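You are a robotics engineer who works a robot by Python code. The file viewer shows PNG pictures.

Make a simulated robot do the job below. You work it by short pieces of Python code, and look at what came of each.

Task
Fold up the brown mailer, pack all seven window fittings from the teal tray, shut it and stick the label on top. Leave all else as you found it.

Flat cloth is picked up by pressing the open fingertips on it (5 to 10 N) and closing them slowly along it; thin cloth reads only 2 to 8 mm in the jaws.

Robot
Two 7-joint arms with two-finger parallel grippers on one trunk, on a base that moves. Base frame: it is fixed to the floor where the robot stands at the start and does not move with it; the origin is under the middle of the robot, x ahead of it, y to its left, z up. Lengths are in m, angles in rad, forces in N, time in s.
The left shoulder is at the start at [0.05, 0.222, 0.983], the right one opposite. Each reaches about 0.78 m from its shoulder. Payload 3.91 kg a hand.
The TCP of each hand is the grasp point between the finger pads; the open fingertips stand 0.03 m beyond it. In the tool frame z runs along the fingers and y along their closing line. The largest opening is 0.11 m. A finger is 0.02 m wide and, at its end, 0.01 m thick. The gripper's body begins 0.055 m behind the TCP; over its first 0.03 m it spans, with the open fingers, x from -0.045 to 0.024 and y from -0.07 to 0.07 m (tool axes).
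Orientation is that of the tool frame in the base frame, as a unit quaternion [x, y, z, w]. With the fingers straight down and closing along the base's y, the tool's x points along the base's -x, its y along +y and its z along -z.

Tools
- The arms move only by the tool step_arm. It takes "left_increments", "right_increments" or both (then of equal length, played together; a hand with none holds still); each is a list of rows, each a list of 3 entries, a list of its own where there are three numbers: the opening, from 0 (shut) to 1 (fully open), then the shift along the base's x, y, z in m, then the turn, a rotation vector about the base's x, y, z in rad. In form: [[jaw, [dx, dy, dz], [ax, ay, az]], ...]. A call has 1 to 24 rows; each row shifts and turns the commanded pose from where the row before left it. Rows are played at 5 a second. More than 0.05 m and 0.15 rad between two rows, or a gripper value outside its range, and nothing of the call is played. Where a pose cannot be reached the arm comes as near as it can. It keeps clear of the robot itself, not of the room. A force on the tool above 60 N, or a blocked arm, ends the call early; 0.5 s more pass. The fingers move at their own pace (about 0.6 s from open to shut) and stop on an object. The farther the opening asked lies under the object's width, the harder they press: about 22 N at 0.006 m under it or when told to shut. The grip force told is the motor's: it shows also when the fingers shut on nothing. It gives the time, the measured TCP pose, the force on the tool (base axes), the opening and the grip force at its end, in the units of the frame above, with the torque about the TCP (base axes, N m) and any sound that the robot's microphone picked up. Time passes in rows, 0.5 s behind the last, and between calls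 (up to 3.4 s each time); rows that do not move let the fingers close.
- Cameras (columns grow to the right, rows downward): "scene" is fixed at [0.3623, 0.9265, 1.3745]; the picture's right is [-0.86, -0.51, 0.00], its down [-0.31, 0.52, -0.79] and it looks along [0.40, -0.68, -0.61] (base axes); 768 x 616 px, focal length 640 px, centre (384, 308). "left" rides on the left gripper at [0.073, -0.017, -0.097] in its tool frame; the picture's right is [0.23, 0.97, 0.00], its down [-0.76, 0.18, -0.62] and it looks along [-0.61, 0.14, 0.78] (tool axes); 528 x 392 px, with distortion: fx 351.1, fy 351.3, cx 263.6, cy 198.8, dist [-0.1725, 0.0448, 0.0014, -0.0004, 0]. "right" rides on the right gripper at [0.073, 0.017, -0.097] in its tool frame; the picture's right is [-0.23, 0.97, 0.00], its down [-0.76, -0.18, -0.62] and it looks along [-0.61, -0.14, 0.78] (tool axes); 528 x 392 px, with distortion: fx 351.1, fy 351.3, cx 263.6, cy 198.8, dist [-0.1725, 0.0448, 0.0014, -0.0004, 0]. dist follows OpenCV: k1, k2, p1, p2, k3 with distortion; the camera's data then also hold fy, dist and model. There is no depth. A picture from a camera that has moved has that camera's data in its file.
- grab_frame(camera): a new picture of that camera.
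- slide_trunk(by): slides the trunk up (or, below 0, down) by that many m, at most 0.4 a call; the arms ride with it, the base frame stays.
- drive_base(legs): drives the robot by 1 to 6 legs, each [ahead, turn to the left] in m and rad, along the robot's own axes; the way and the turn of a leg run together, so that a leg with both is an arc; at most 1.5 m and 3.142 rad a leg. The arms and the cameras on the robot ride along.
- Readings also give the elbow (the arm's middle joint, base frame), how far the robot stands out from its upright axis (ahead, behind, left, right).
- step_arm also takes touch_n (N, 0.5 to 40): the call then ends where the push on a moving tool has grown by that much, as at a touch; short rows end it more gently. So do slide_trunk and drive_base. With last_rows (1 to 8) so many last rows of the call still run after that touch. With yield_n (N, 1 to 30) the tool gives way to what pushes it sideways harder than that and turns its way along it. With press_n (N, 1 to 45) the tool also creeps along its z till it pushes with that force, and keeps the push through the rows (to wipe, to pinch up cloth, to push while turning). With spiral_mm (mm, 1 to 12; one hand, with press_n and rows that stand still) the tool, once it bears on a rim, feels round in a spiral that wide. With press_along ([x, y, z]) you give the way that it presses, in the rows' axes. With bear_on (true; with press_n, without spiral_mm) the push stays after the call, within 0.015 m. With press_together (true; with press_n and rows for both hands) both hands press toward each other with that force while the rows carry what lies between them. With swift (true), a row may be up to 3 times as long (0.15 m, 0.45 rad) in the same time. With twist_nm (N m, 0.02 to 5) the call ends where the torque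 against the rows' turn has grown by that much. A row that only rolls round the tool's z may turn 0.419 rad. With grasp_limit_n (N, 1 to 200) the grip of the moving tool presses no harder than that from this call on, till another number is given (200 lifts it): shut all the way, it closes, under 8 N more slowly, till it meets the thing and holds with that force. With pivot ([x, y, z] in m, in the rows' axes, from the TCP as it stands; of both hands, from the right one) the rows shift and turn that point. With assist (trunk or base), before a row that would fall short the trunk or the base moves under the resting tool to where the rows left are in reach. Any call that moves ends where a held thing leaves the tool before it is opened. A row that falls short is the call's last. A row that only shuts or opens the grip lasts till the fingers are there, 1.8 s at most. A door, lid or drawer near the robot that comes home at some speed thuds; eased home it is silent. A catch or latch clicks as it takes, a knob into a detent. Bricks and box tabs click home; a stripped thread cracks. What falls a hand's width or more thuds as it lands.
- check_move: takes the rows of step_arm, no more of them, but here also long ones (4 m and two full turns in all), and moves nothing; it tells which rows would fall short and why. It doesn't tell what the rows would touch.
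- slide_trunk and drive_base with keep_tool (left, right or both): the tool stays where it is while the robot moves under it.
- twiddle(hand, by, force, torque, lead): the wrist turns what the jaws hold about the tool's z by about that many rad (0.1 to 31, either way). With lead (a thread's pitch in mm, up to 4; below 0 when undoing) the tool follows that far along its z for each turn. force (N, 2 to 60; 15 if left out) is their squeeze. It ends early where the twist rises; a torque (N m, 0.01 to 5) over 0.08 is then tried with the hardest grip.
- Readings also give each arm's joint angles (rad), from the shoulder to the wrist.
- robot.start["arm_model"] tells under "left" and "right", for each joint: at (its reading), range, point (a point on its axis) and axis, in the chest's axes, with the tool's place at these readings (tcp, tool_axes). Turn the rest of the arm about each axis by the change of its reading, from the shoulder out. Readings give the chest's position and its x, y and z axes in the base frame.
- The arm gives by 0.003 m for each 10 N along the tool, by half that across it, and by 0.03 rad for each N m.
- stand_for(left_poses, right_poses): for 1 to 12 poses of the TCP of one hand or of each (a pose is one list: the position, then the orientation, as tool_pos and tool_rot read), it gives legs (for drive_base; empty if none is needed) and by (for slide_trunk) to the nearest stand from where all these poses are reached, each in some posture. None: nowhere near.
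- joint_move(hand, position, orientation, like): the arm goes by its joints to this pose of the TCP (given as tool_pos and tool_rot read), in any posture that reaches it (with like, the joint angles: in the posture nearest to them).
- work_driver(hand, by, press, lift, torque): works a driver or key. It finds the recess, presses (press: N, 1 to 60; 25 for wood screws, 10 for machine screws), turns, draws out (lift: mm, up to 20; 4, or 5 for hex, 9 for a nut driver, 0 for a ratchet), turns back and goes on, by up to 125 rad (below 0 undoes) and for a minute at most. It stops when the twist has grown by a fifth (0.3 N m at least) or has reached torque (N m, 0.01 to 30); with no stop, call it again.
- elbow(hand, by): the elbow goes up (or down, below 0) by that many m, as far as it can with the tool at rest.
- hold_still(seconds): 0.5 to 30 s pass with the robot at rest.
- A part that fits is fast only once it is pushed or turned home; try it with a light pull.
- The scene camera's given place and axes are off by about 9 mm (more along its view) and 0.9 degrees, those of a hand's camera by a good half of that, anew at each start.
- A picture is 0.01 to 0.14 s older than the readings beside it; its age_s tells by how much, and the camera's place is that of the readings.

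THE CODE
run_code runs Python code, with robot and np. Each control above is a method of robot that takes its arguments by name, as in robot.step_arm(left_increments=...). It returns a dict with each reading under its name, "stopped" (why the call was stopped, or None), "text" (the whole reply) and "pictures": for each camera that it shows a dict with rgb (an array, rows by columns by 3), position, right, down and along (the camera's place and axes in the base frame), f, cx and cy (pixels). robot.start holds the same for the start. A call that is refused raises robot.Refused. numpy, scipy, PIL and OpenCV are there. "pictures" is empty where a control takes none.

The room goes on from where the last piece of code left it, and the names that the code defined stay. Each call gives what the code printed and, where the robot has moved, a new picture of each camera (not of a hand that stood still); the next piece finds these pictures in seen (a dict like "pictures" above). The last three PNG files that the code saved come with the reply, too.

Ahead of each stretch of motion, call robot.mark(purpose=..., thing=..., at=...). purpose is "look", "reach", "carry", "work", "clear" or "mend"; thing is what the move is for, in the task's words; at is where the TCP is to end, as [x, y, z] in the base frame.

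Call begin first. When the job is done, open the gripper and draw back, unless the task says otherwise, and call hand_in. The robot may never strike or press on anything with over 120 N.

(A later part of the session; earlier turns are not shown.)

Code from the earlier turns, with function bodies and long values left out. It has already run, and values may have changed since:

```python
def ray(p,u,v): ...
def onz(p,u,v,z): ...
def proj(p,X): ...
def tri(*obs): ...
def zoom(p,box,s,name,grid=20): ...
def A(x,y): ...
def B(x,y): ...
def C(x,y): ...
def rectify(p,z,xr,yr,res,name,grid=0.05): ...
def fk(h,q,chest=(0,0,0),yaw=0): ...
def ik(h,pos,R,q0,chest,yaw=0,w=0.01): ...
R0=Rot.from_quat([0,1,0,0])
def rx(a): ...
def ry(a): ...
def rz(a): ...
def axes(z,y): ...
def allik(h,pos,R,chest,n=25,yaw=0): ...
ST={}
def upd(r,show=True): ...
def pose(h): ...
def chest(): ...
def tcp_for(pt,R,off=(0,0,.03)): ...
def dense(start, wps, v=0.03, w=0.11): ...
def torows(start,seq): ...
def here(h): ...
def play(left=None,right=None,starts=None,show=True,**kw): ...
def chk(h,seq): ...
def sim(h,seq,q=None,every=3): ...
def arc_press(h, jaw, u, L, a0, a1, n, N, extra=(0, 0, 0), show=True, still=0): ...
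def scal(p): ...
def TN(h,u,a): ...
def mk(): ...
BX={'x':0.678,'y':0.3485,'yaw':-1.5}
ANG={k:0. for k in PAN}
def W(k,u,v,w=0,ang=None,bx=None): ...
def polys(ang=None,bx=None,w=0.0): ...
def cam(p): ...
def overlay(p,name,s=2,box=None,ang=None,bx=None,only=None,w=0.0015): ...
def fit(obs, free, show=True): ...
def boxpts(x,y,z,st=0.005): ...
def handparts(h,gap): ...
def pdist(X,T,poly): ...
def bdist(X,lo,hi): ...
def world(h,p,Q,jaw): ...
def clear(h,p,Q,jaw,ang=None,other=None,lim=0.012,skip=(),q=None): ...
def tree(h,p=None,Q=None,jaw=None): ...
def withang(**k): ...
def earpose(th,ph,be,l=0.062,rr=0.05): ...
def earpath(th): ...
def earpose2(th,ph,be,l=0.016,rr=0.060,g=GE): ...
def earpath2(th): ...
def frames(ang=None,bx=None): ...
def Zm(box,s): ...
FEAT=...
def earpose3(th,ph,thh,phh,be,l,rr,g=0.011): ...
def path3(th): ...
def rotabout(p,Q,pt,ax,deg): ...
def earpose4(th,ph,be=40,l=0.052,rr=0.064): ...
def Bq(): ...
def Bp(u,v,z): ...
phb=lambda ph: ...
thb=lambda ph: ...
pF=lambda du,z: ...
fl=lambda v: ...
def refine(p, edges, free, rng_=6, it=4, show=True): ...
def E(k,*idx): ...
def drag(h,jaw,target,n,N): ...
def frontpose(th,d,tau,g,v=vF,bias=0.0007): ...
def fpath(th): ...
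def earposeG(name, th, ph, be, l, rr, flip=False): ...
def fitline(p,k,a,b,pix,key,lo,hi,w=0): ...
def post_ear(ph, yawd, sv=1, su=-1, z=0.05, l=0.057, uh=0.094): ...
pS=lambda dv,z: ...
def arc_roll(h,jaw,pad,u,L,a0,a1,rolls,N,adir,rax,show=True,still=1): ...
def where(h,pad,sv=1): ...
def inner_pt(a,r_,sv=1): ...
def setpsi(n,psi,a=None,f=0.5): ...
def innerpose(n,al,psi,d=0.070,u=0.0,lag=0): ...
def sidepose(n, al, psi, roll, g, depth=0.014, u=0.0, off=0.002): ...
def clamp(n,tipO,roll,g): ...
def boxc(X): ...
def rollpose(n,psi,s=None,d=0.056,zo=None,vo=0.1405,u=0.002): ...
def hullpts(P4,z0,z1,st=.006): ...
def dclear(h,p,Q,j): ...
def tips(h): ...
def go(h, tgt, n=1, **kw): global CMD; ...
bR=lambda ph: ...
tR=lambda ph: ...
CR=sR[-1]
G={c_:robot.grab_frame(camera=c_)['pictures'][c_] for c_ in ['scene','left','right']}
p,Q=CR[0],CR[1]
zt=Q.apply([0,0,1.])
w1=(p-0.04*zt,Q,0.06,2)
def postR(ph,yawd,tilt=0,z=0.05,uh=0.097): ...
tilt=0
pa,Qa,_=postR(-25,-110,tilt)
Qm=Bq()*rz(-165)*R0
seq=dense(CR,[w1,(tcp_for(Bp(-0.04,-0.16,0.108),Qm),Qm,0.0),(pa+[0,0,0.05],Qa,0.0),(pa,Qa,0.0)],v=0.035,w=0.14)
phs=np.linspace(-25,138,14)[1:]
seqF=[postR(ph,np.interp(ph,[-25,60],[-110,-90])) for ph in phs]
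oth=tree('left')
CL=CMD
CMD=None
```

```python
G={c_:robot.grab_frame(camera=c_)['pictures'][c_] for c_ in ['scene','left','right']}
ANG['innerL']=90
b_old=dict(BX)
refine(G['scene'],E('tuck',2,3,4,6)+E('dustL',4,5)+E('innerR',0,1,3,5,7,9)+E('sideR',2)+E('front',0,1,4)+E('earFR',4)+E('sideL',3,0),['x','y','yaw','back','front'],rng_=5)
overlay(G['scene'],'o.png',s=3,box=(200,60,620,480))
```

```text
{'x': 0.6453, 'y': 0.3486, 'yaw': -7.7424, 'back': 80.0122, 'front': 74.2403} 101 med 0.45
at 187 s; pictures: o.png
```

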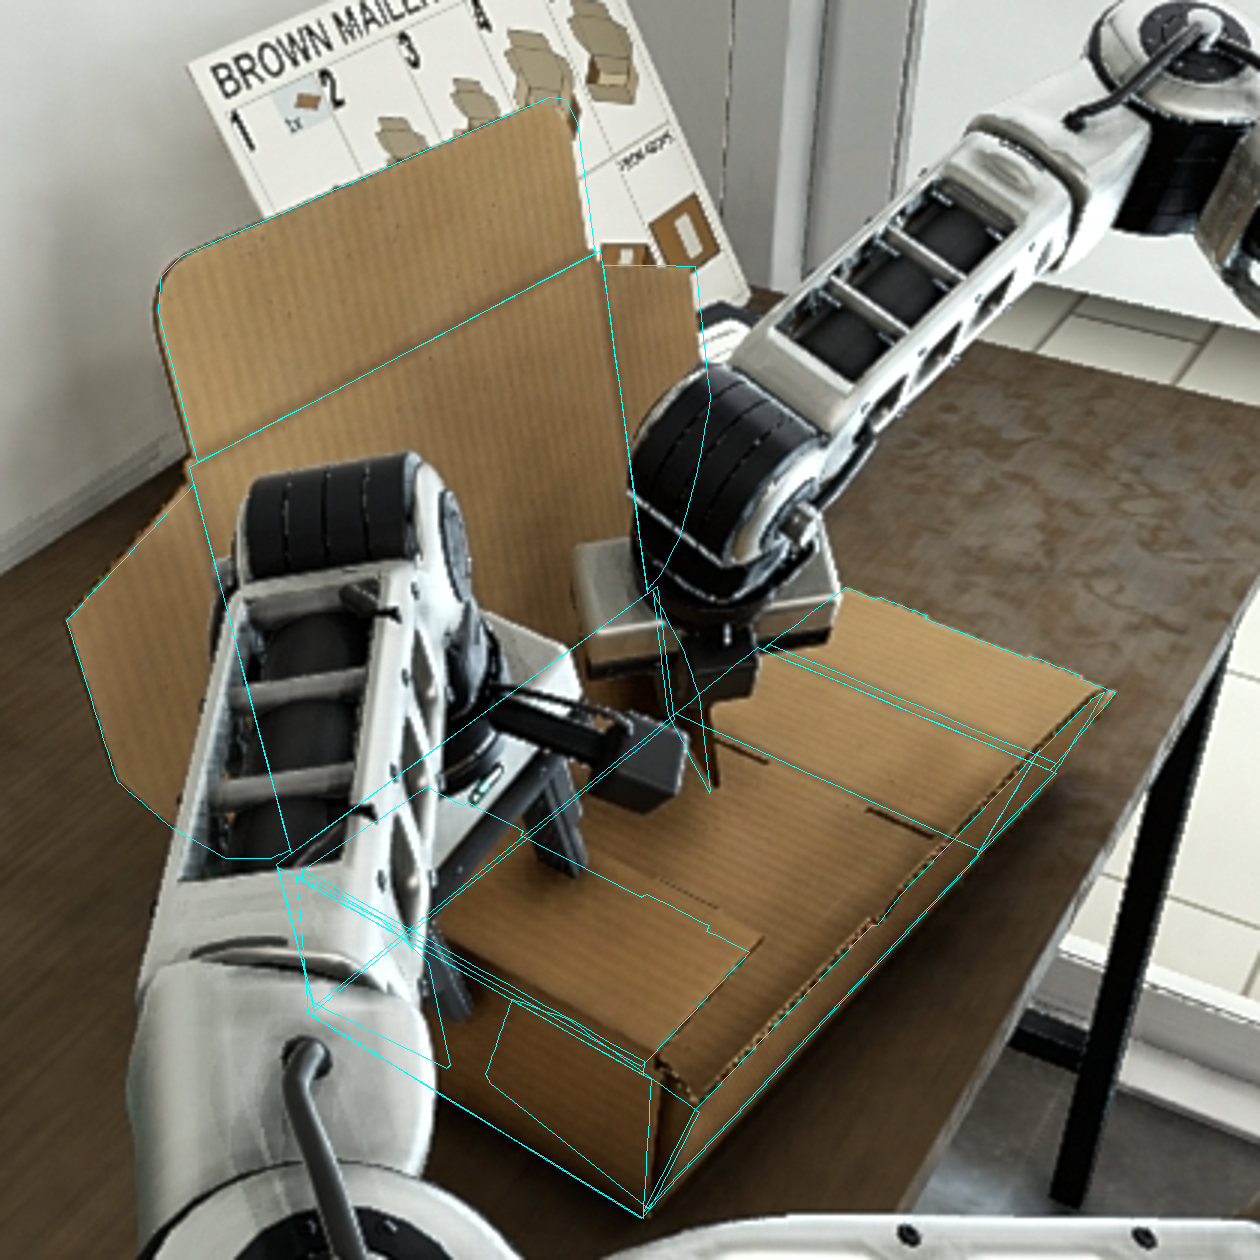

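```python
BX['y']=0.3465; ANG['sideL']=95
pa,Qa,_=postR(-28,-110)
Qm=Bq()*rz(-165)*R0
seq=dense(CR,[w1,(tcp_for(Bp(-0.04,-0.16,0.108),Qm),Qm,0.0),(pa+[0,0,0.05],Qa,0.0),(pa,Qa,0.0)],v=0.035,w=0.14)
robot.mark(purpose='reach',thing='front-right ear of the brown mailer',at=fl(pa))
r=play(right=seq,starts={'right':CR}); CR=seq[-1]
```

```text
stopped: None
  L [0.6626, 0.4614, 0.882] F [-0.2, -1.6, 5.3] T [-0.27, 0.05, 0.01] gap 0.0655 g 1.6 q [ 1.85  0.78 -1.66  1.82  1.99 -1.37  0.9 ]
  R [0.4868, 0.1887, 0.861] F [0.2, -0.3, -0.8] T [-0.03, -0.03, 0.0] gap 0.0 g 17.1 q [ 1.84  0.91 -1.49  2.51 -1.24  1.61  0.52]
  > right joints allow a turn about the tool's z of: [2.618, -3.665]
at 192 s; pictures: scene, right
```

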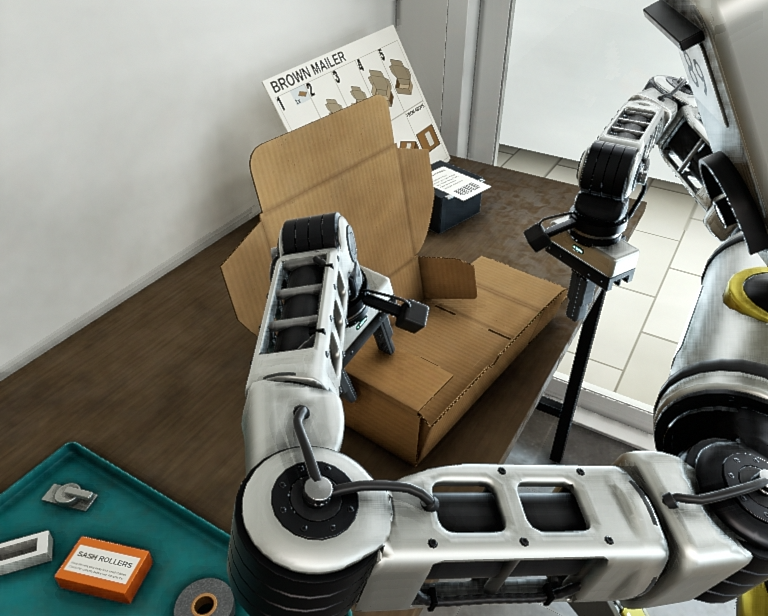

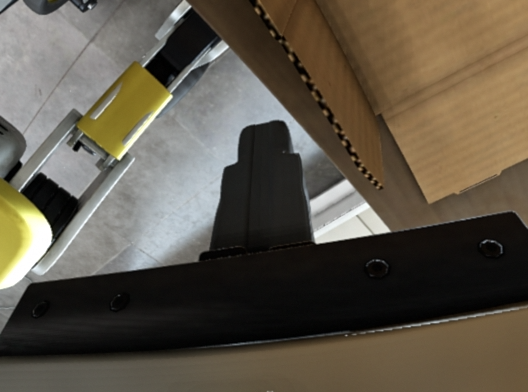

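```python
def grab():
    global G
    G={c_:robot.grab_frame(camera=c_)['pictures'][c_] for c_ in ['scene','left','right']}
grab()
ANG['earBR']=65; ANG['front']=78; BX['y']=0.3486
refine(G['scene'],E('tuck',2,3,4,6)+E('dustL',4,5)+E('dustR',3,4,5)+E('innerR',0,1,3,5,7,9)+E('sideR',2)+E('front',0)+E('earBR',0,2,3,4)+E('sideL',3),['x','y','yaw','back','earBR'],rng_=5)
overlay(G['scene'],'o.png',s=3,box=(200,60,620,480))
zoom(G['scene'],(380,260,600,480),6,'z.png',grid=0)
overlay(G['right'],'o2.png',s=2)
```

```text
{'x': 0.6437, 'y': 0.3496, 'yaw': -7.1653, 'back': 79.1701, 'earBR': 60.5785} 114 med 0.49
at 192 s; pictures: o.png, z.png, o2.png
```

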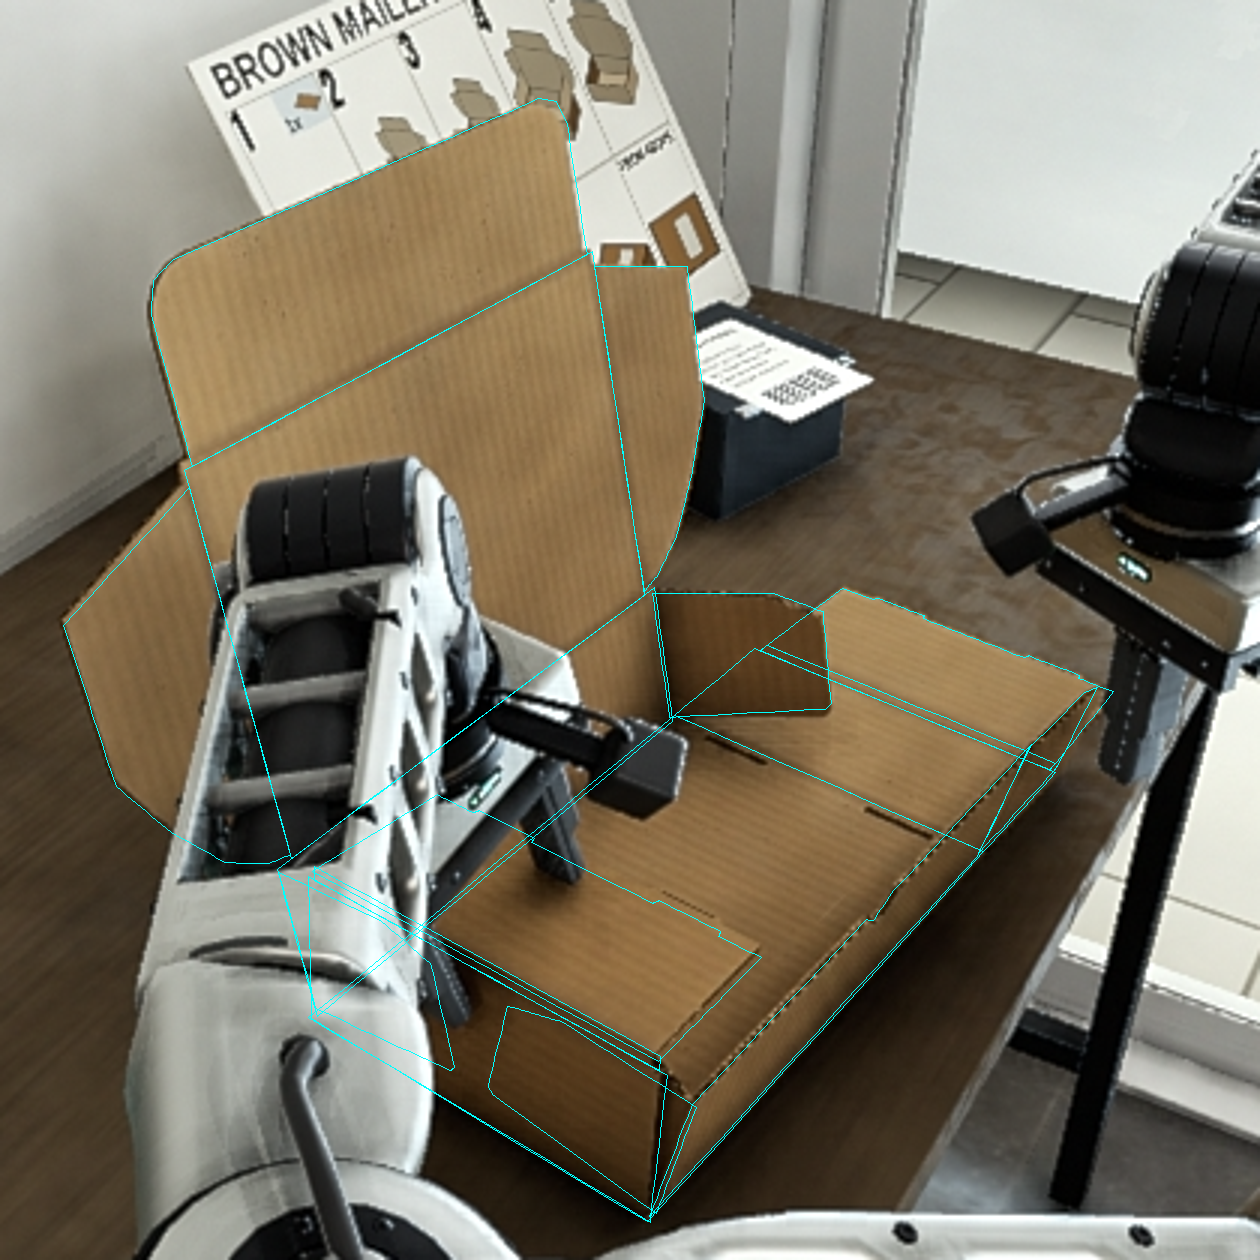

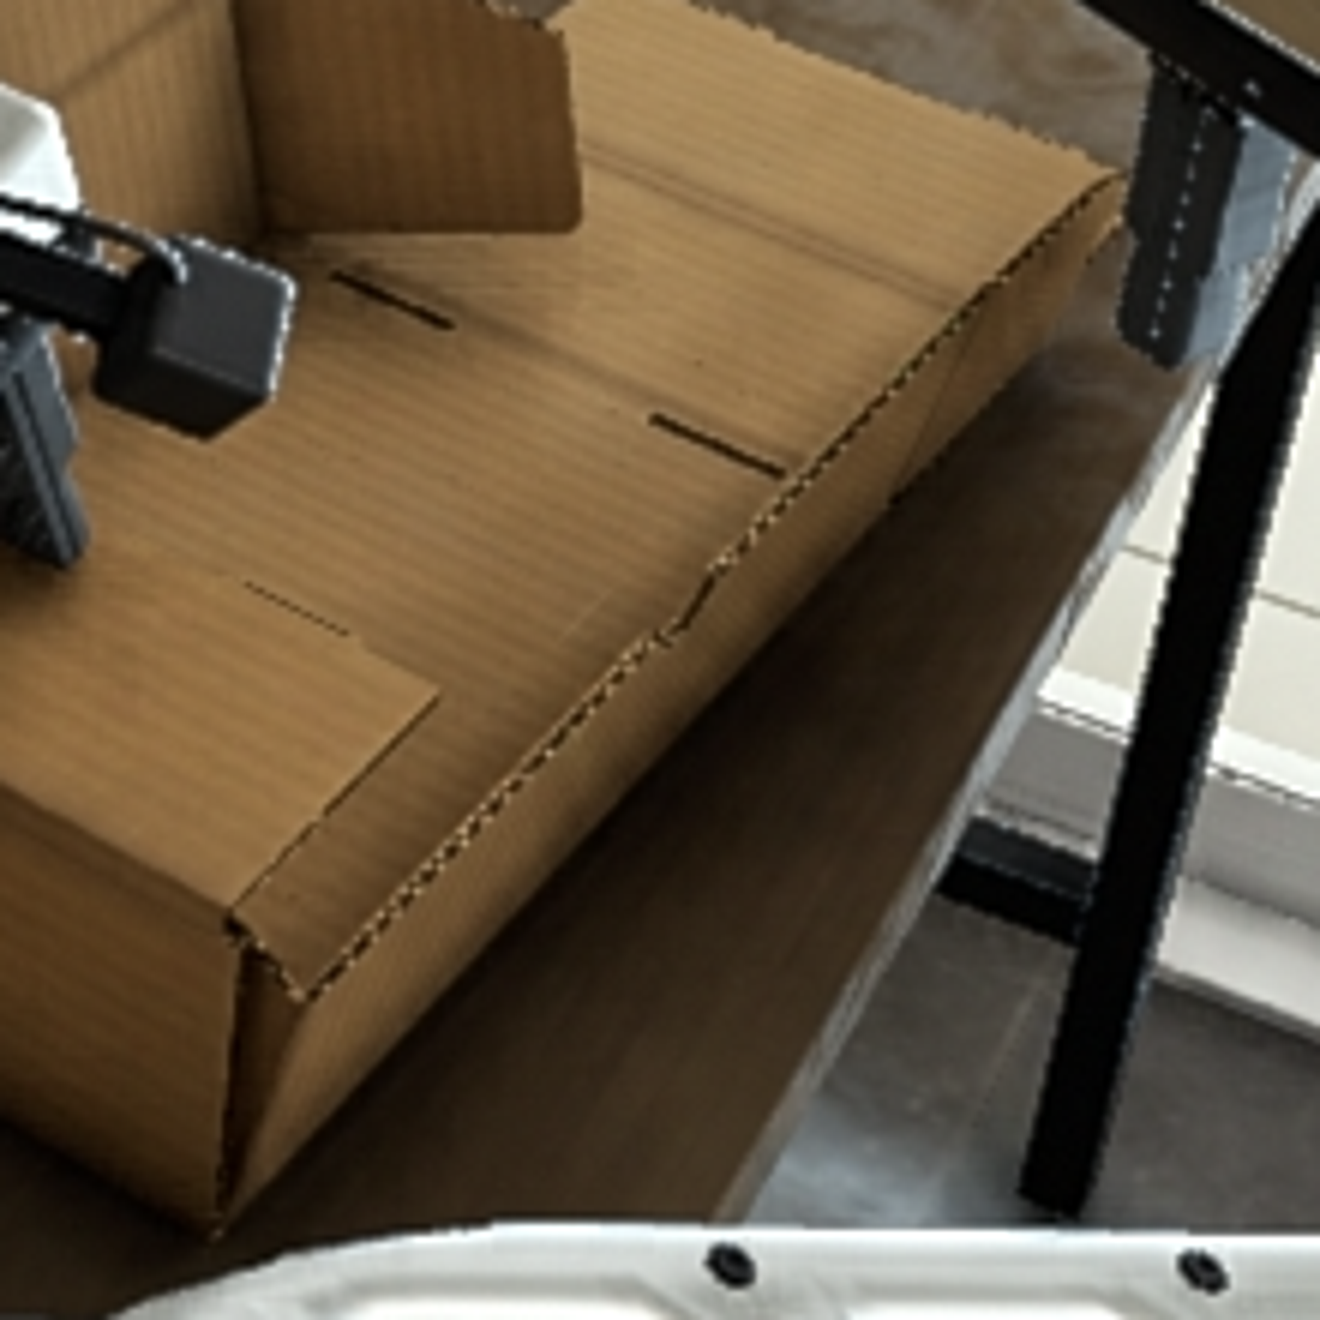

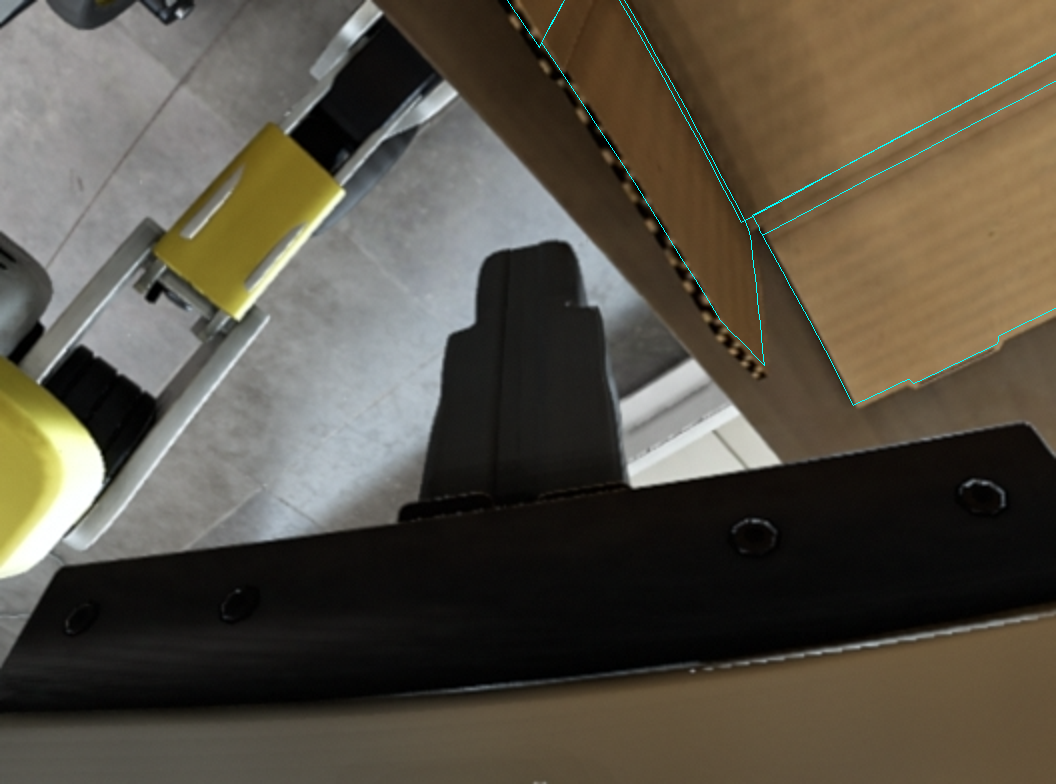

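```python
BX['y']=0.3475
phs=np.linspace(-28,140,15)[1:]
seqF=[postR(ph,np.interp(ph,[-28,60],[-110,-90]),uh=np.interp(ph,[0,60,140],[.096,.098,.102])) for ph in phs]
tL=rollpose('L',101,vo=.1405,zo=.060)
sL=dense(CL,[(*tL,5)])
robot.mark(purpose='work',thing='front-right ear of the brown mailer',at=fl(seqF[-1][0]))
r=play(left=sL,right=seqF[:7],starts={'left':CL,'right':CR}); CL=tL; CR=seqF[6]
print(tips('left'))
```

```text
stopped: None
  L [0.6612, 0.4644, 0.8813] F [3.2, -3.7, 11.8] T [-0.5, 0.0, 0.18] gap 0.0625 g 3.2 q [ 1.86  0.77 -1.66  1.84  1.96 -1.39  0.94]
  R [0.5615, 0.1765, 0.8624] F [-1.6, -0.2, 1.3] T [-0.02, 0.0, 0.04] gap 0.0 g 17.7 q [ 1.75  0.91 -1.49  2.26 -1.34  1.67 -0.06]
  > left joints allow a turn about the tool's z of: [4.014, -2.443]
  > right joints allow a turn about the tool's z of: [3.142, -2.967]
(array([0.1396, 0.0636]), array([0.0797, 0.0815]))
at 193 s; pictures: scene, right, left
```

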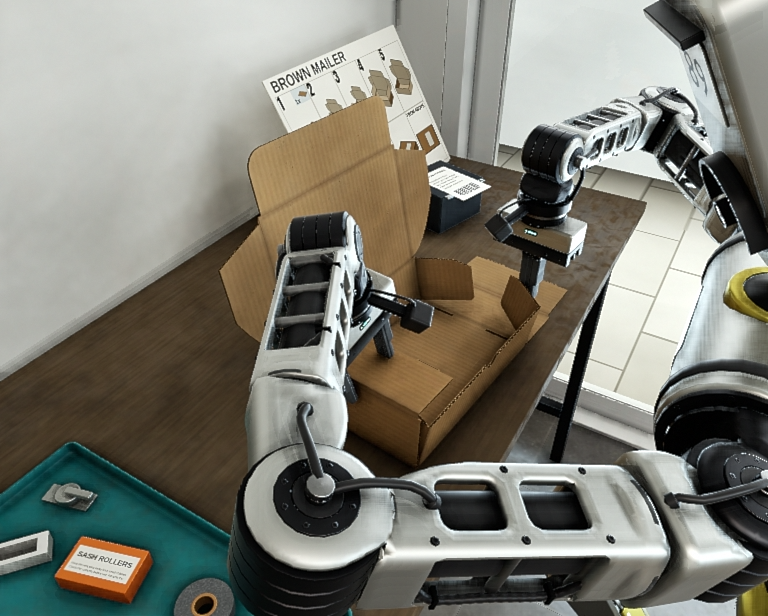

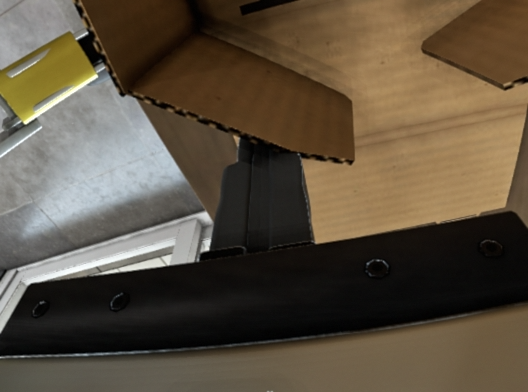

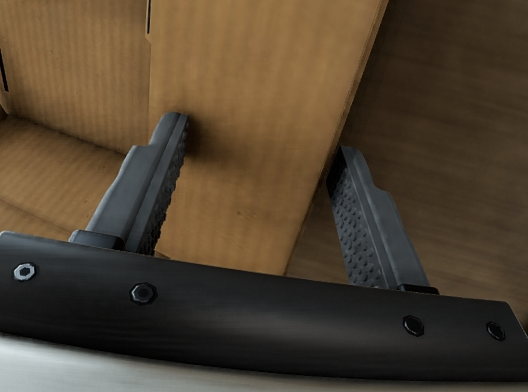

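```python
r=play(right=seqF[7:],starts={'right':CR}); CR=seqF[-1]
grab(); print(tips('left'))
ANG['earFR']=130; ANG['front']=80; BX['y']=0.3505
refine(G['scene'],E('tuck',2,3,4,6)+E('dustL',4,5)+E('dustR',3,4,5)+E('innerR',7,9)+E('sideR',2)+E('front',0)+E('earBR',0,2,3,4)+E('sideL',3),['x','y','yaw','back','earBR'],rng_=5)
overlay(G['scene'],'o.png',s=3,box=(200,60,620,480))
overlay(G['right'],'o2.png',s=2)
```

```text
stopped: None
  L [0.6611, 0.4642, 0.8809] F [2.5, -0.5, 10.2] T [-0.29, 0.03, 0.14] gap 0.0615 g 1.3 q [ 1.86  0.77 -1.66  1.84  1.96 -1.39  0.94]
  R [0.5775, 0.2539, 0.8614] F [0.1, -0.4, 0.3] T [-0.04, -0.01, 0.02] gap 0.0 g 17.7 q [ 1.76  0.61 -1.52  2.11 -1.35  1.63  0.06]
  > right joints allow a turn about the tool's z of: [2.967, -2.967]
(array([0.1391, 0.0635]), array([0.0801, 0.0807]))
{'x': 0.6389, 'y': 0.3546, 'yaw': -5.8066, 'back': 79.3199, 'earBR': 56.6546} 73 med 0.53
at 195 s; pictures: scene, right, o.png, o2.png
```

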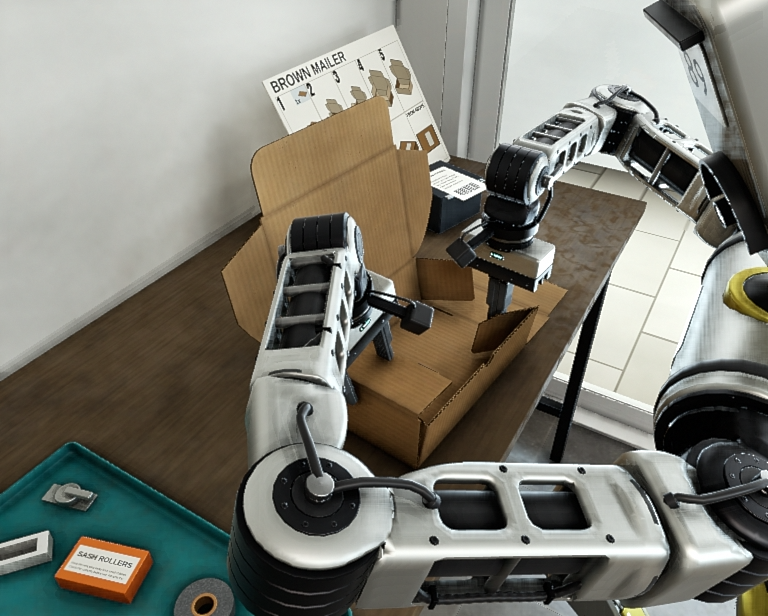

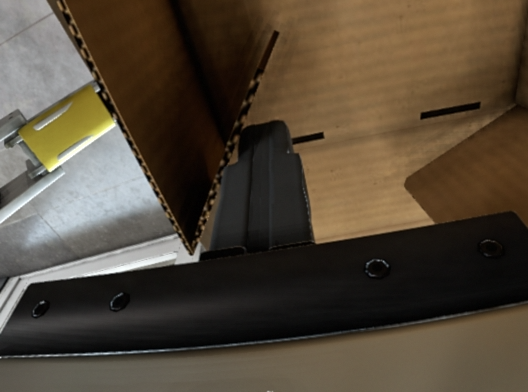

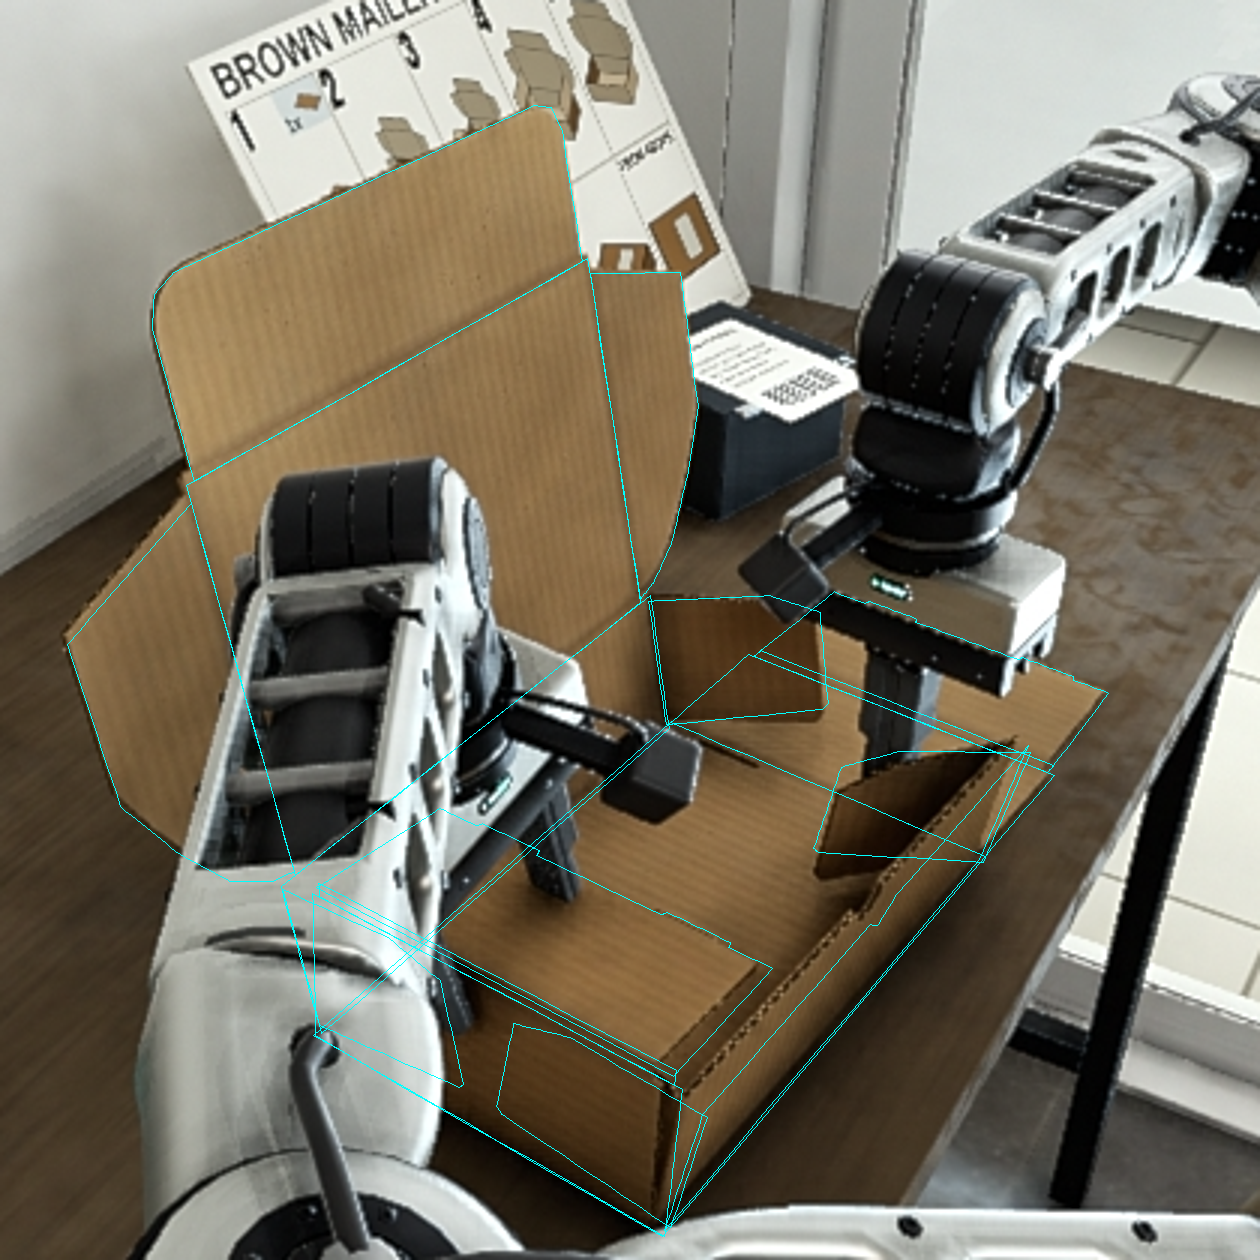

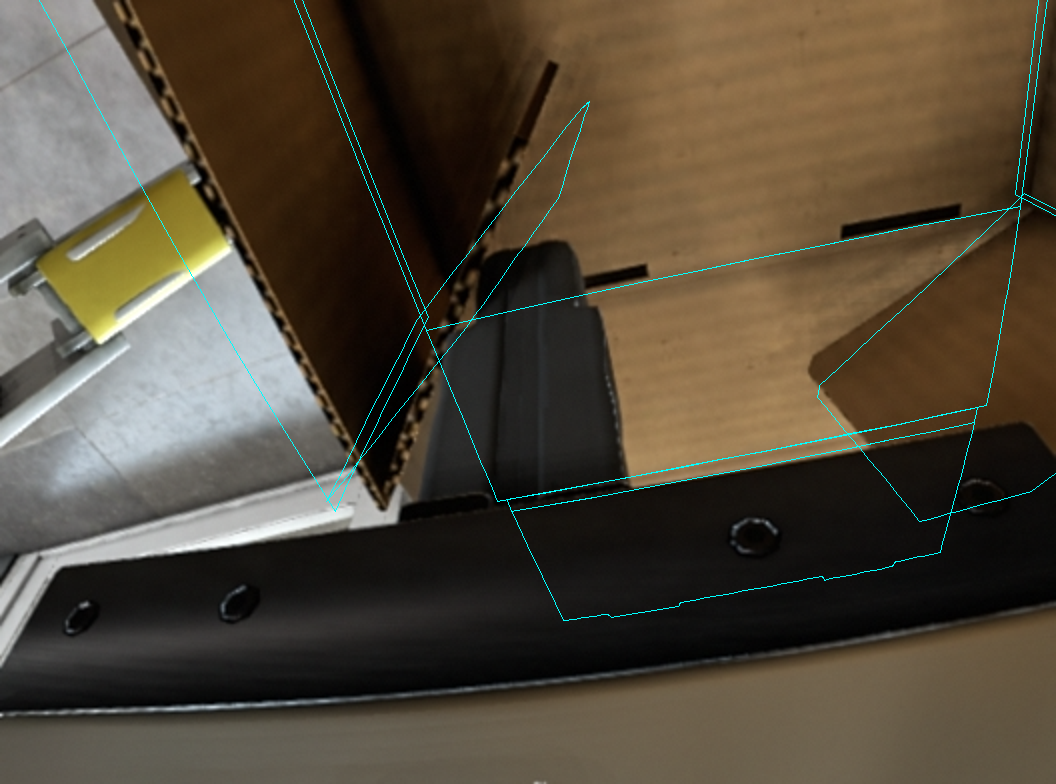

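```python
print(FEAT)
BX.update(x=.6437,y=.3496,yaw=-7.17); ANG.update(front=84,earFR=148,back=80,earBR=60,sideL=94,innerL=92)
refine(G['scene'],E('tuck',2,3,4,6)+E('dustL',4,5)+E('dustR',3,4,5)+E('innerR',7,9)+E('sideR',2)+E('front',0)+E('earBR',0,2,3,4)+E('sideL',3)+E('base',3),['x','y','yaw','back','earBR'],rng_=3)
overlay(G['scene'],'o.png',s=3,box=(200,60,620,480))
overlay(G['right'],'o2.png',s=2)
overlay(G['left'],'o3.png',s=2)
```

```text
{'slotBL1': array([0.0654, 0.1308]), 'slotBL2': array([0.0289, 0.13  ]), 'slotFL1': array([-0.0292,  0.1306]), 'slotFL2': array([-0.0649,  0.1301]), 'slotBR1': array([ 0.0665, -0.1311]), 'slotBR2': array([ 0.0294, -0.1323]), 'slotFR1': array([-0.0285, -0.1312]), 'slotFR2': array([-0.0645, -0.1323]), 'base FL': array([-0.0909,  0.1347]), 'base FR': array([-0.0905, -0.1361]), 'FL top': array([-0.1672,  0.1343]), 'FR top': array([-0.1642, -0.1383]), 'Rinner F': array([-0.0819, -0.2964]), 'Rinner B': array([ 0.0839, -0.2956])}
{'x': 0.6402, 'y': 0.3546, 'yaw': -5.8976, 'back': 79.6384, 'earBR': 53.8} 62 med 0.44
at 195 s; pictures: o.png, o2.png, o3.png
```

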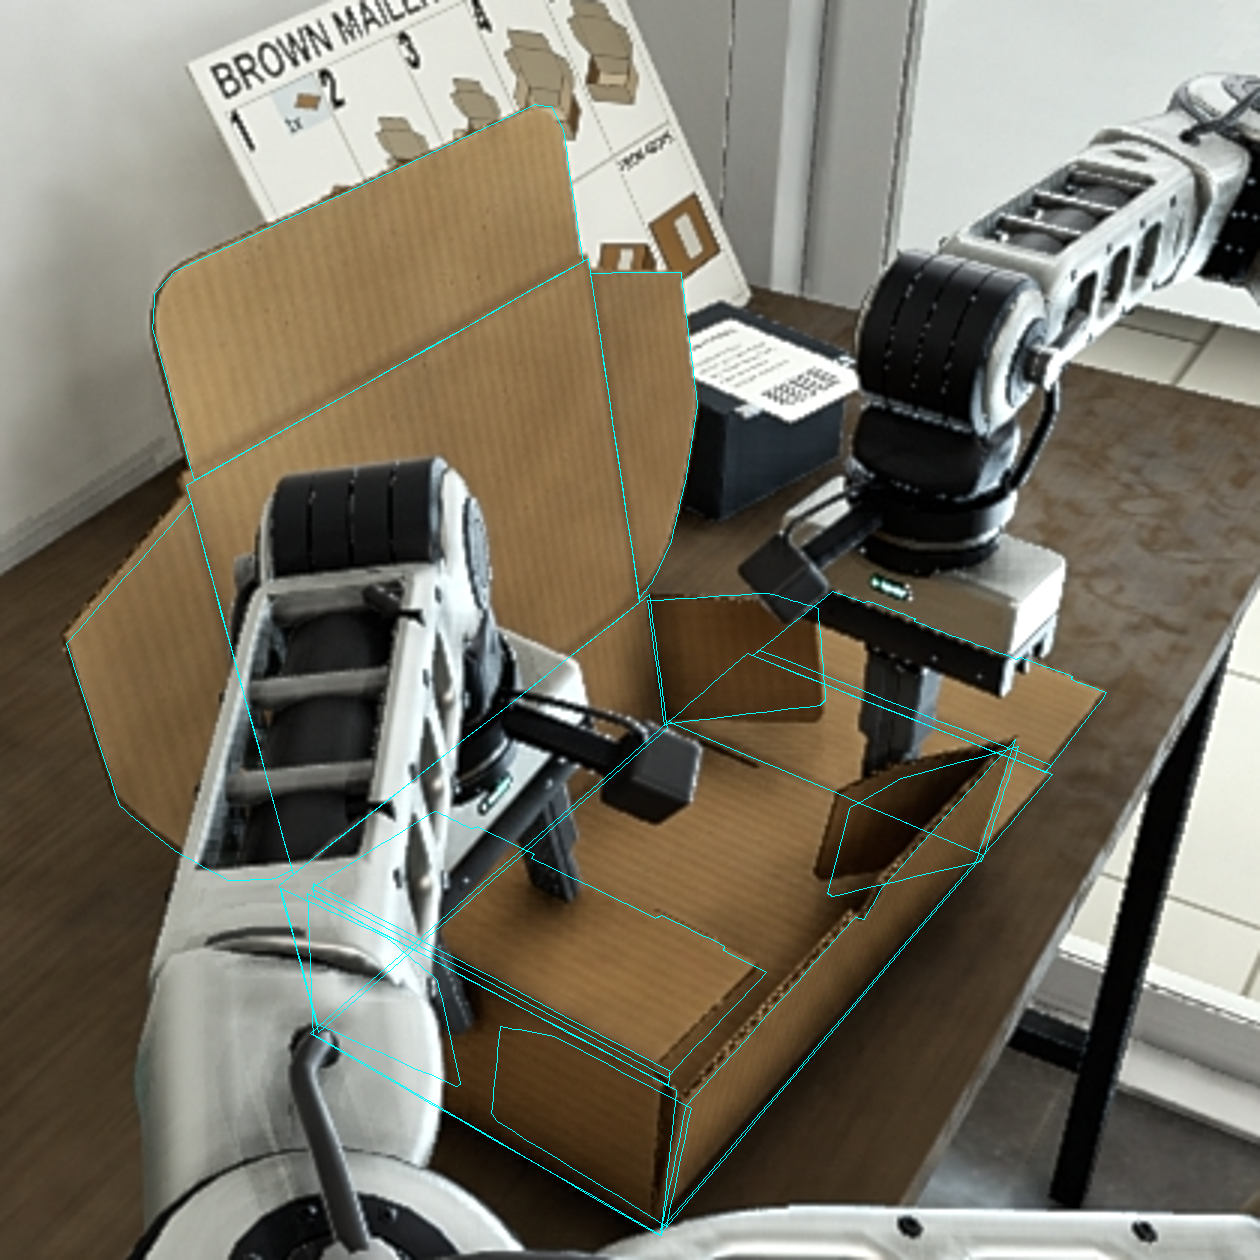

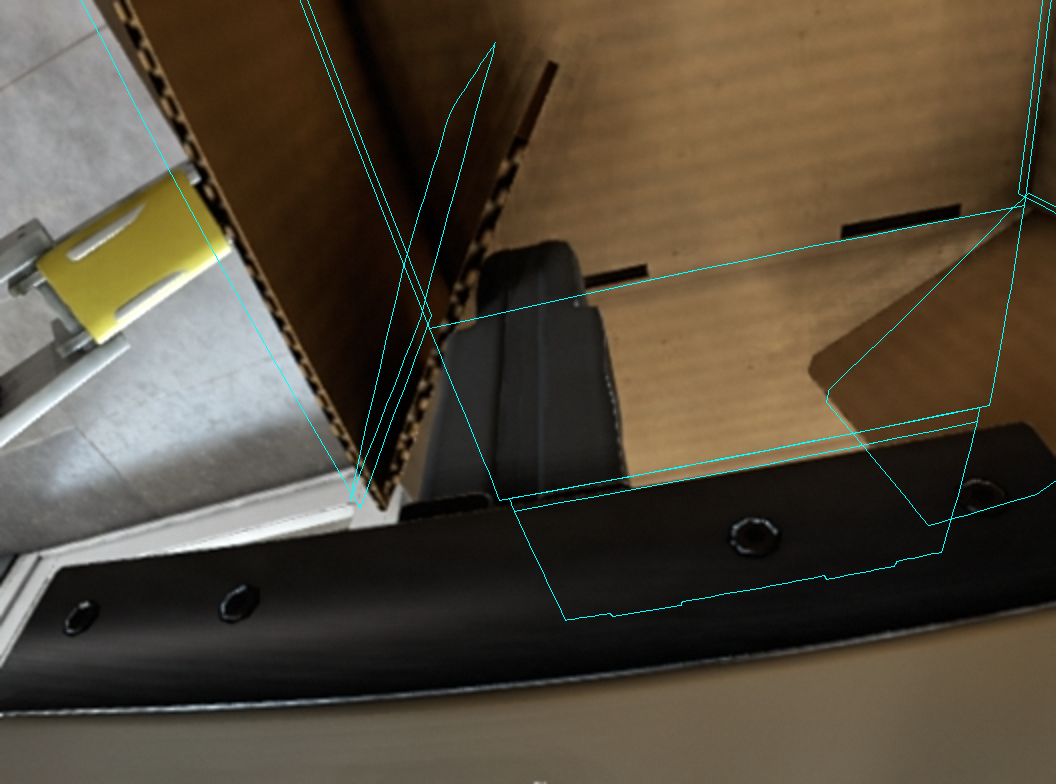

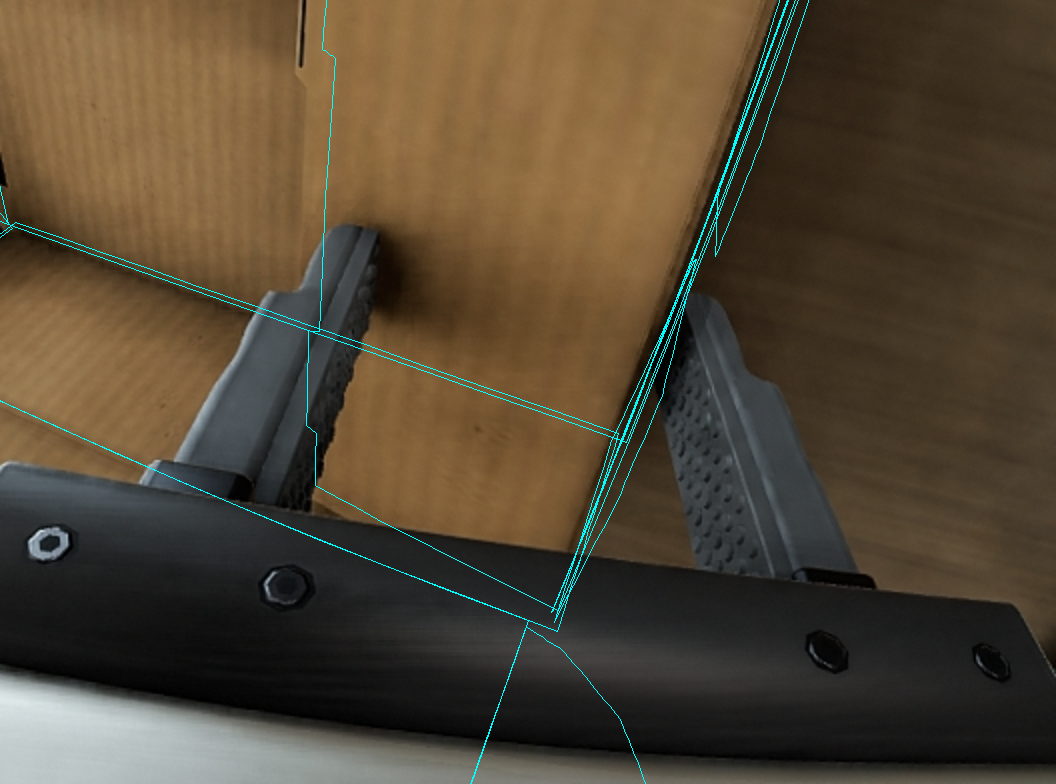

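```python
z=Zm((200,60),3); z2=Zm((0,0),2); S_=G['scene']
obsS=[(S_,'sideL',(-.0895,.138,-.0015),z(657,1228)),(S_,'front',(-.1655,-.1345,0),z(1015,737)),(S_,'front',(-.1655,.1345,0),z(683,1098)),
(S_,'innerR',(-.083,-.297),z(1105,690)),(S_,'base',(.0294,-.1315),z(758,766)),(S_,'dustL',(.3115,.195),z(63,636)),(S_,'dustR',(.3115,-.195),z(684,270)),(S_,'back',(.1675,-.1345),z(650,595))]
fit(obsS,['x','y','yaw','front','back'])
R_=G['right']
obsR=[(R_,'base',(.029,-.1315),z2(842,232)),(R_,'base',(.066,-.1315),z2(960,211)),(R_,'base',(-.029,-.1315),z2(648,271)),(R_,'front',(-.1655,-.1345,0),z2(385,508)),(R_,'front',(-.1655,0.0-.03,0),z2(115,0))][:4]
bS=dict(BX)
fit(obsR,['x','y','yaw','front'])
BX.update(bS)
fit([(S_,'innerL',(-.083,.297),z(756,965)),(S_,'innerL',(-.086,.222),z(660,1068))],['sideL','innerL'])
overlay(G['scene'],'o.png',s=3,box=(200,60,620,480))
```

```text
{'x': np.float64(0.6426), 'y': np.float64(0.3517), 'yaw': np.float64(-6.1292), 'front': np.float64(84.6798), 'back': np.float64(79.5725)} res [-1.3  1.3 -0.3 -0.3  0.3  0.1  0.3 -0.1  0.9  0.1  1.1 -0.  -1.  -0.4
 -0.3 -1.5]
{'x': np.float64(0.6474), 'y': np.float64(0.3505), 'yaw': np.float64(-7.1038), 'front': np.float64(85.5339)} res [ 0.3  0.4  2.6  0.3 -2.6 -0.3  0.   0.3]
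{'sideL': np.float64(92.6071), 'innerL': np.float64(92.4307)} res [1.7 0.3 0.2 1.4]
at 195 s; pictures: o.png
```

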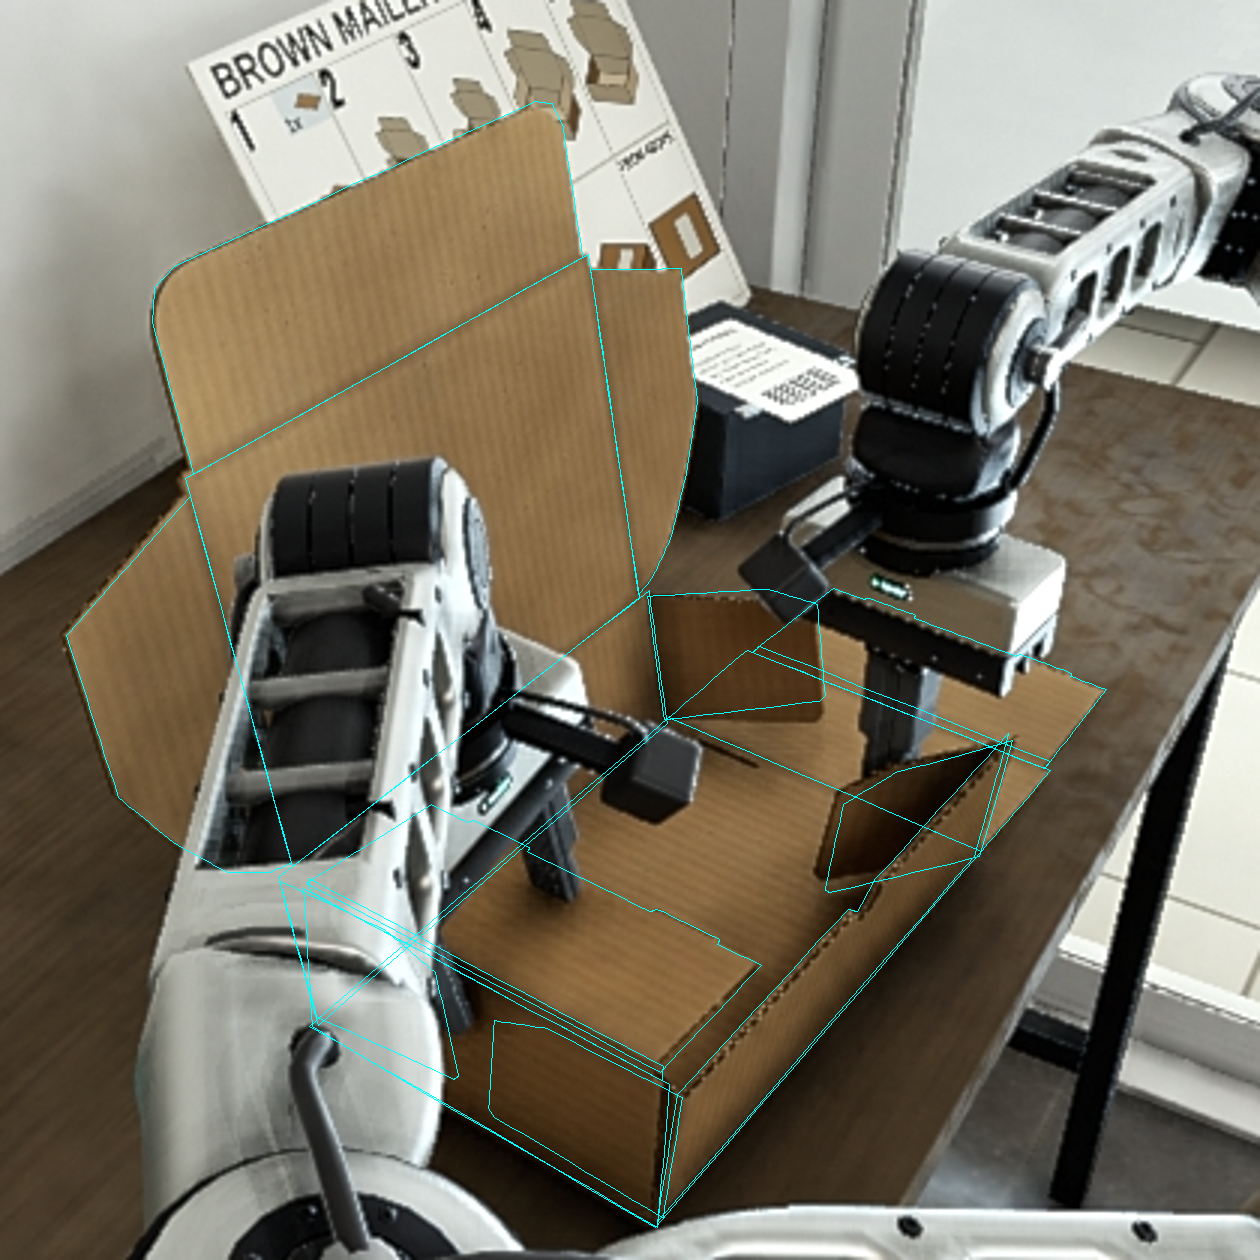

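```python
BX.update(x=.644,y=.350,yaw=-6.5); ANG.update(earFR=142,earBR=58)
print(tips('left'), boxc(pose('left')[0]))
tL=rollpose('L',110,vo=.1395,zo=.057)
robot.mark(purpose='work',thing='left inner wall of the brown mailer',at=fl(tL[0]))
CMD=CL
r=go('left',tL,n=4,touch_n=9); CL=CMD; CMD=None
print(ST['left_wrist_torque'])
```

```text
(array([0.1365, 0.0635]), array([0.0775, 0.0807])) [0.0041 0.1154 0.1009]
tips [0.1373 0.0646] [0.0805 0.0785] F [-0.6  0.7  3.7] g 4.0 stopped in row 5 (left hand): the force on the tool changed by as much as was asked; the commanded pose now lies on the row's line, as far along as the tool got []
[-0.06, 0.0, 0.06]
at 197 s; pictures: scene
```

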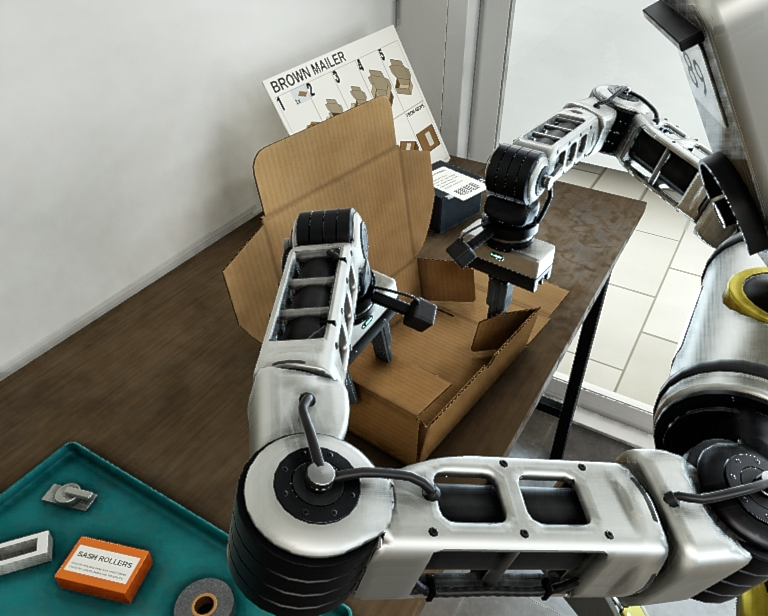

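```python
tL=rollpose('L',103,vo=.1385,zo=.061)
CMD=None; r=go('left',tL,n=2); CL=CMD; CMD=None
seq=[postR(ph,-90,uh=0.101) for ph in (146,152,158,164,168)]
robot.mark(purpose='work',thing='front-right ear of the brown mailer',at=fl(seq[-1][0]))
r=play(right=seq+[seq[-1]],starts={'right':CR},touch_n=3); CR=None if r['stopped'] else seq[-1]
print(boxc(pose('right')[0]),boxc(seq[-1][0]))
```

```text
tips [0.1372 0.0644] [0.0805 0.0786] F [2.2 0.1 7.9] g 4.6  []
stopped: None
  L [0.6599, 0.4656, 0.8779] F [2.2, -0.3, 7.1] T [-0.05, -0.04, 0.05] gap 0.0582 g 3.3 q [ 1.87  0.76 -1.67  1.85  1.94 -1.41  0.97]
  R [0.5602, 0.2763, 0.8621] F [-0.6, -0.4, 0.2] T [-0.03, -0.02, 0.02] gap 0.0 g 17.3 q [ 1.77  0.53 -1.51  2.13 -1.34  1.62  0.15]
  > right joints allow a turn about the tool's z of: [3.665, -3.142]
[-0.0749 -0.0827  0.0821] [-0.0756 -0.0816  0.08  ]
at 199 s; pictures: scene, right
```

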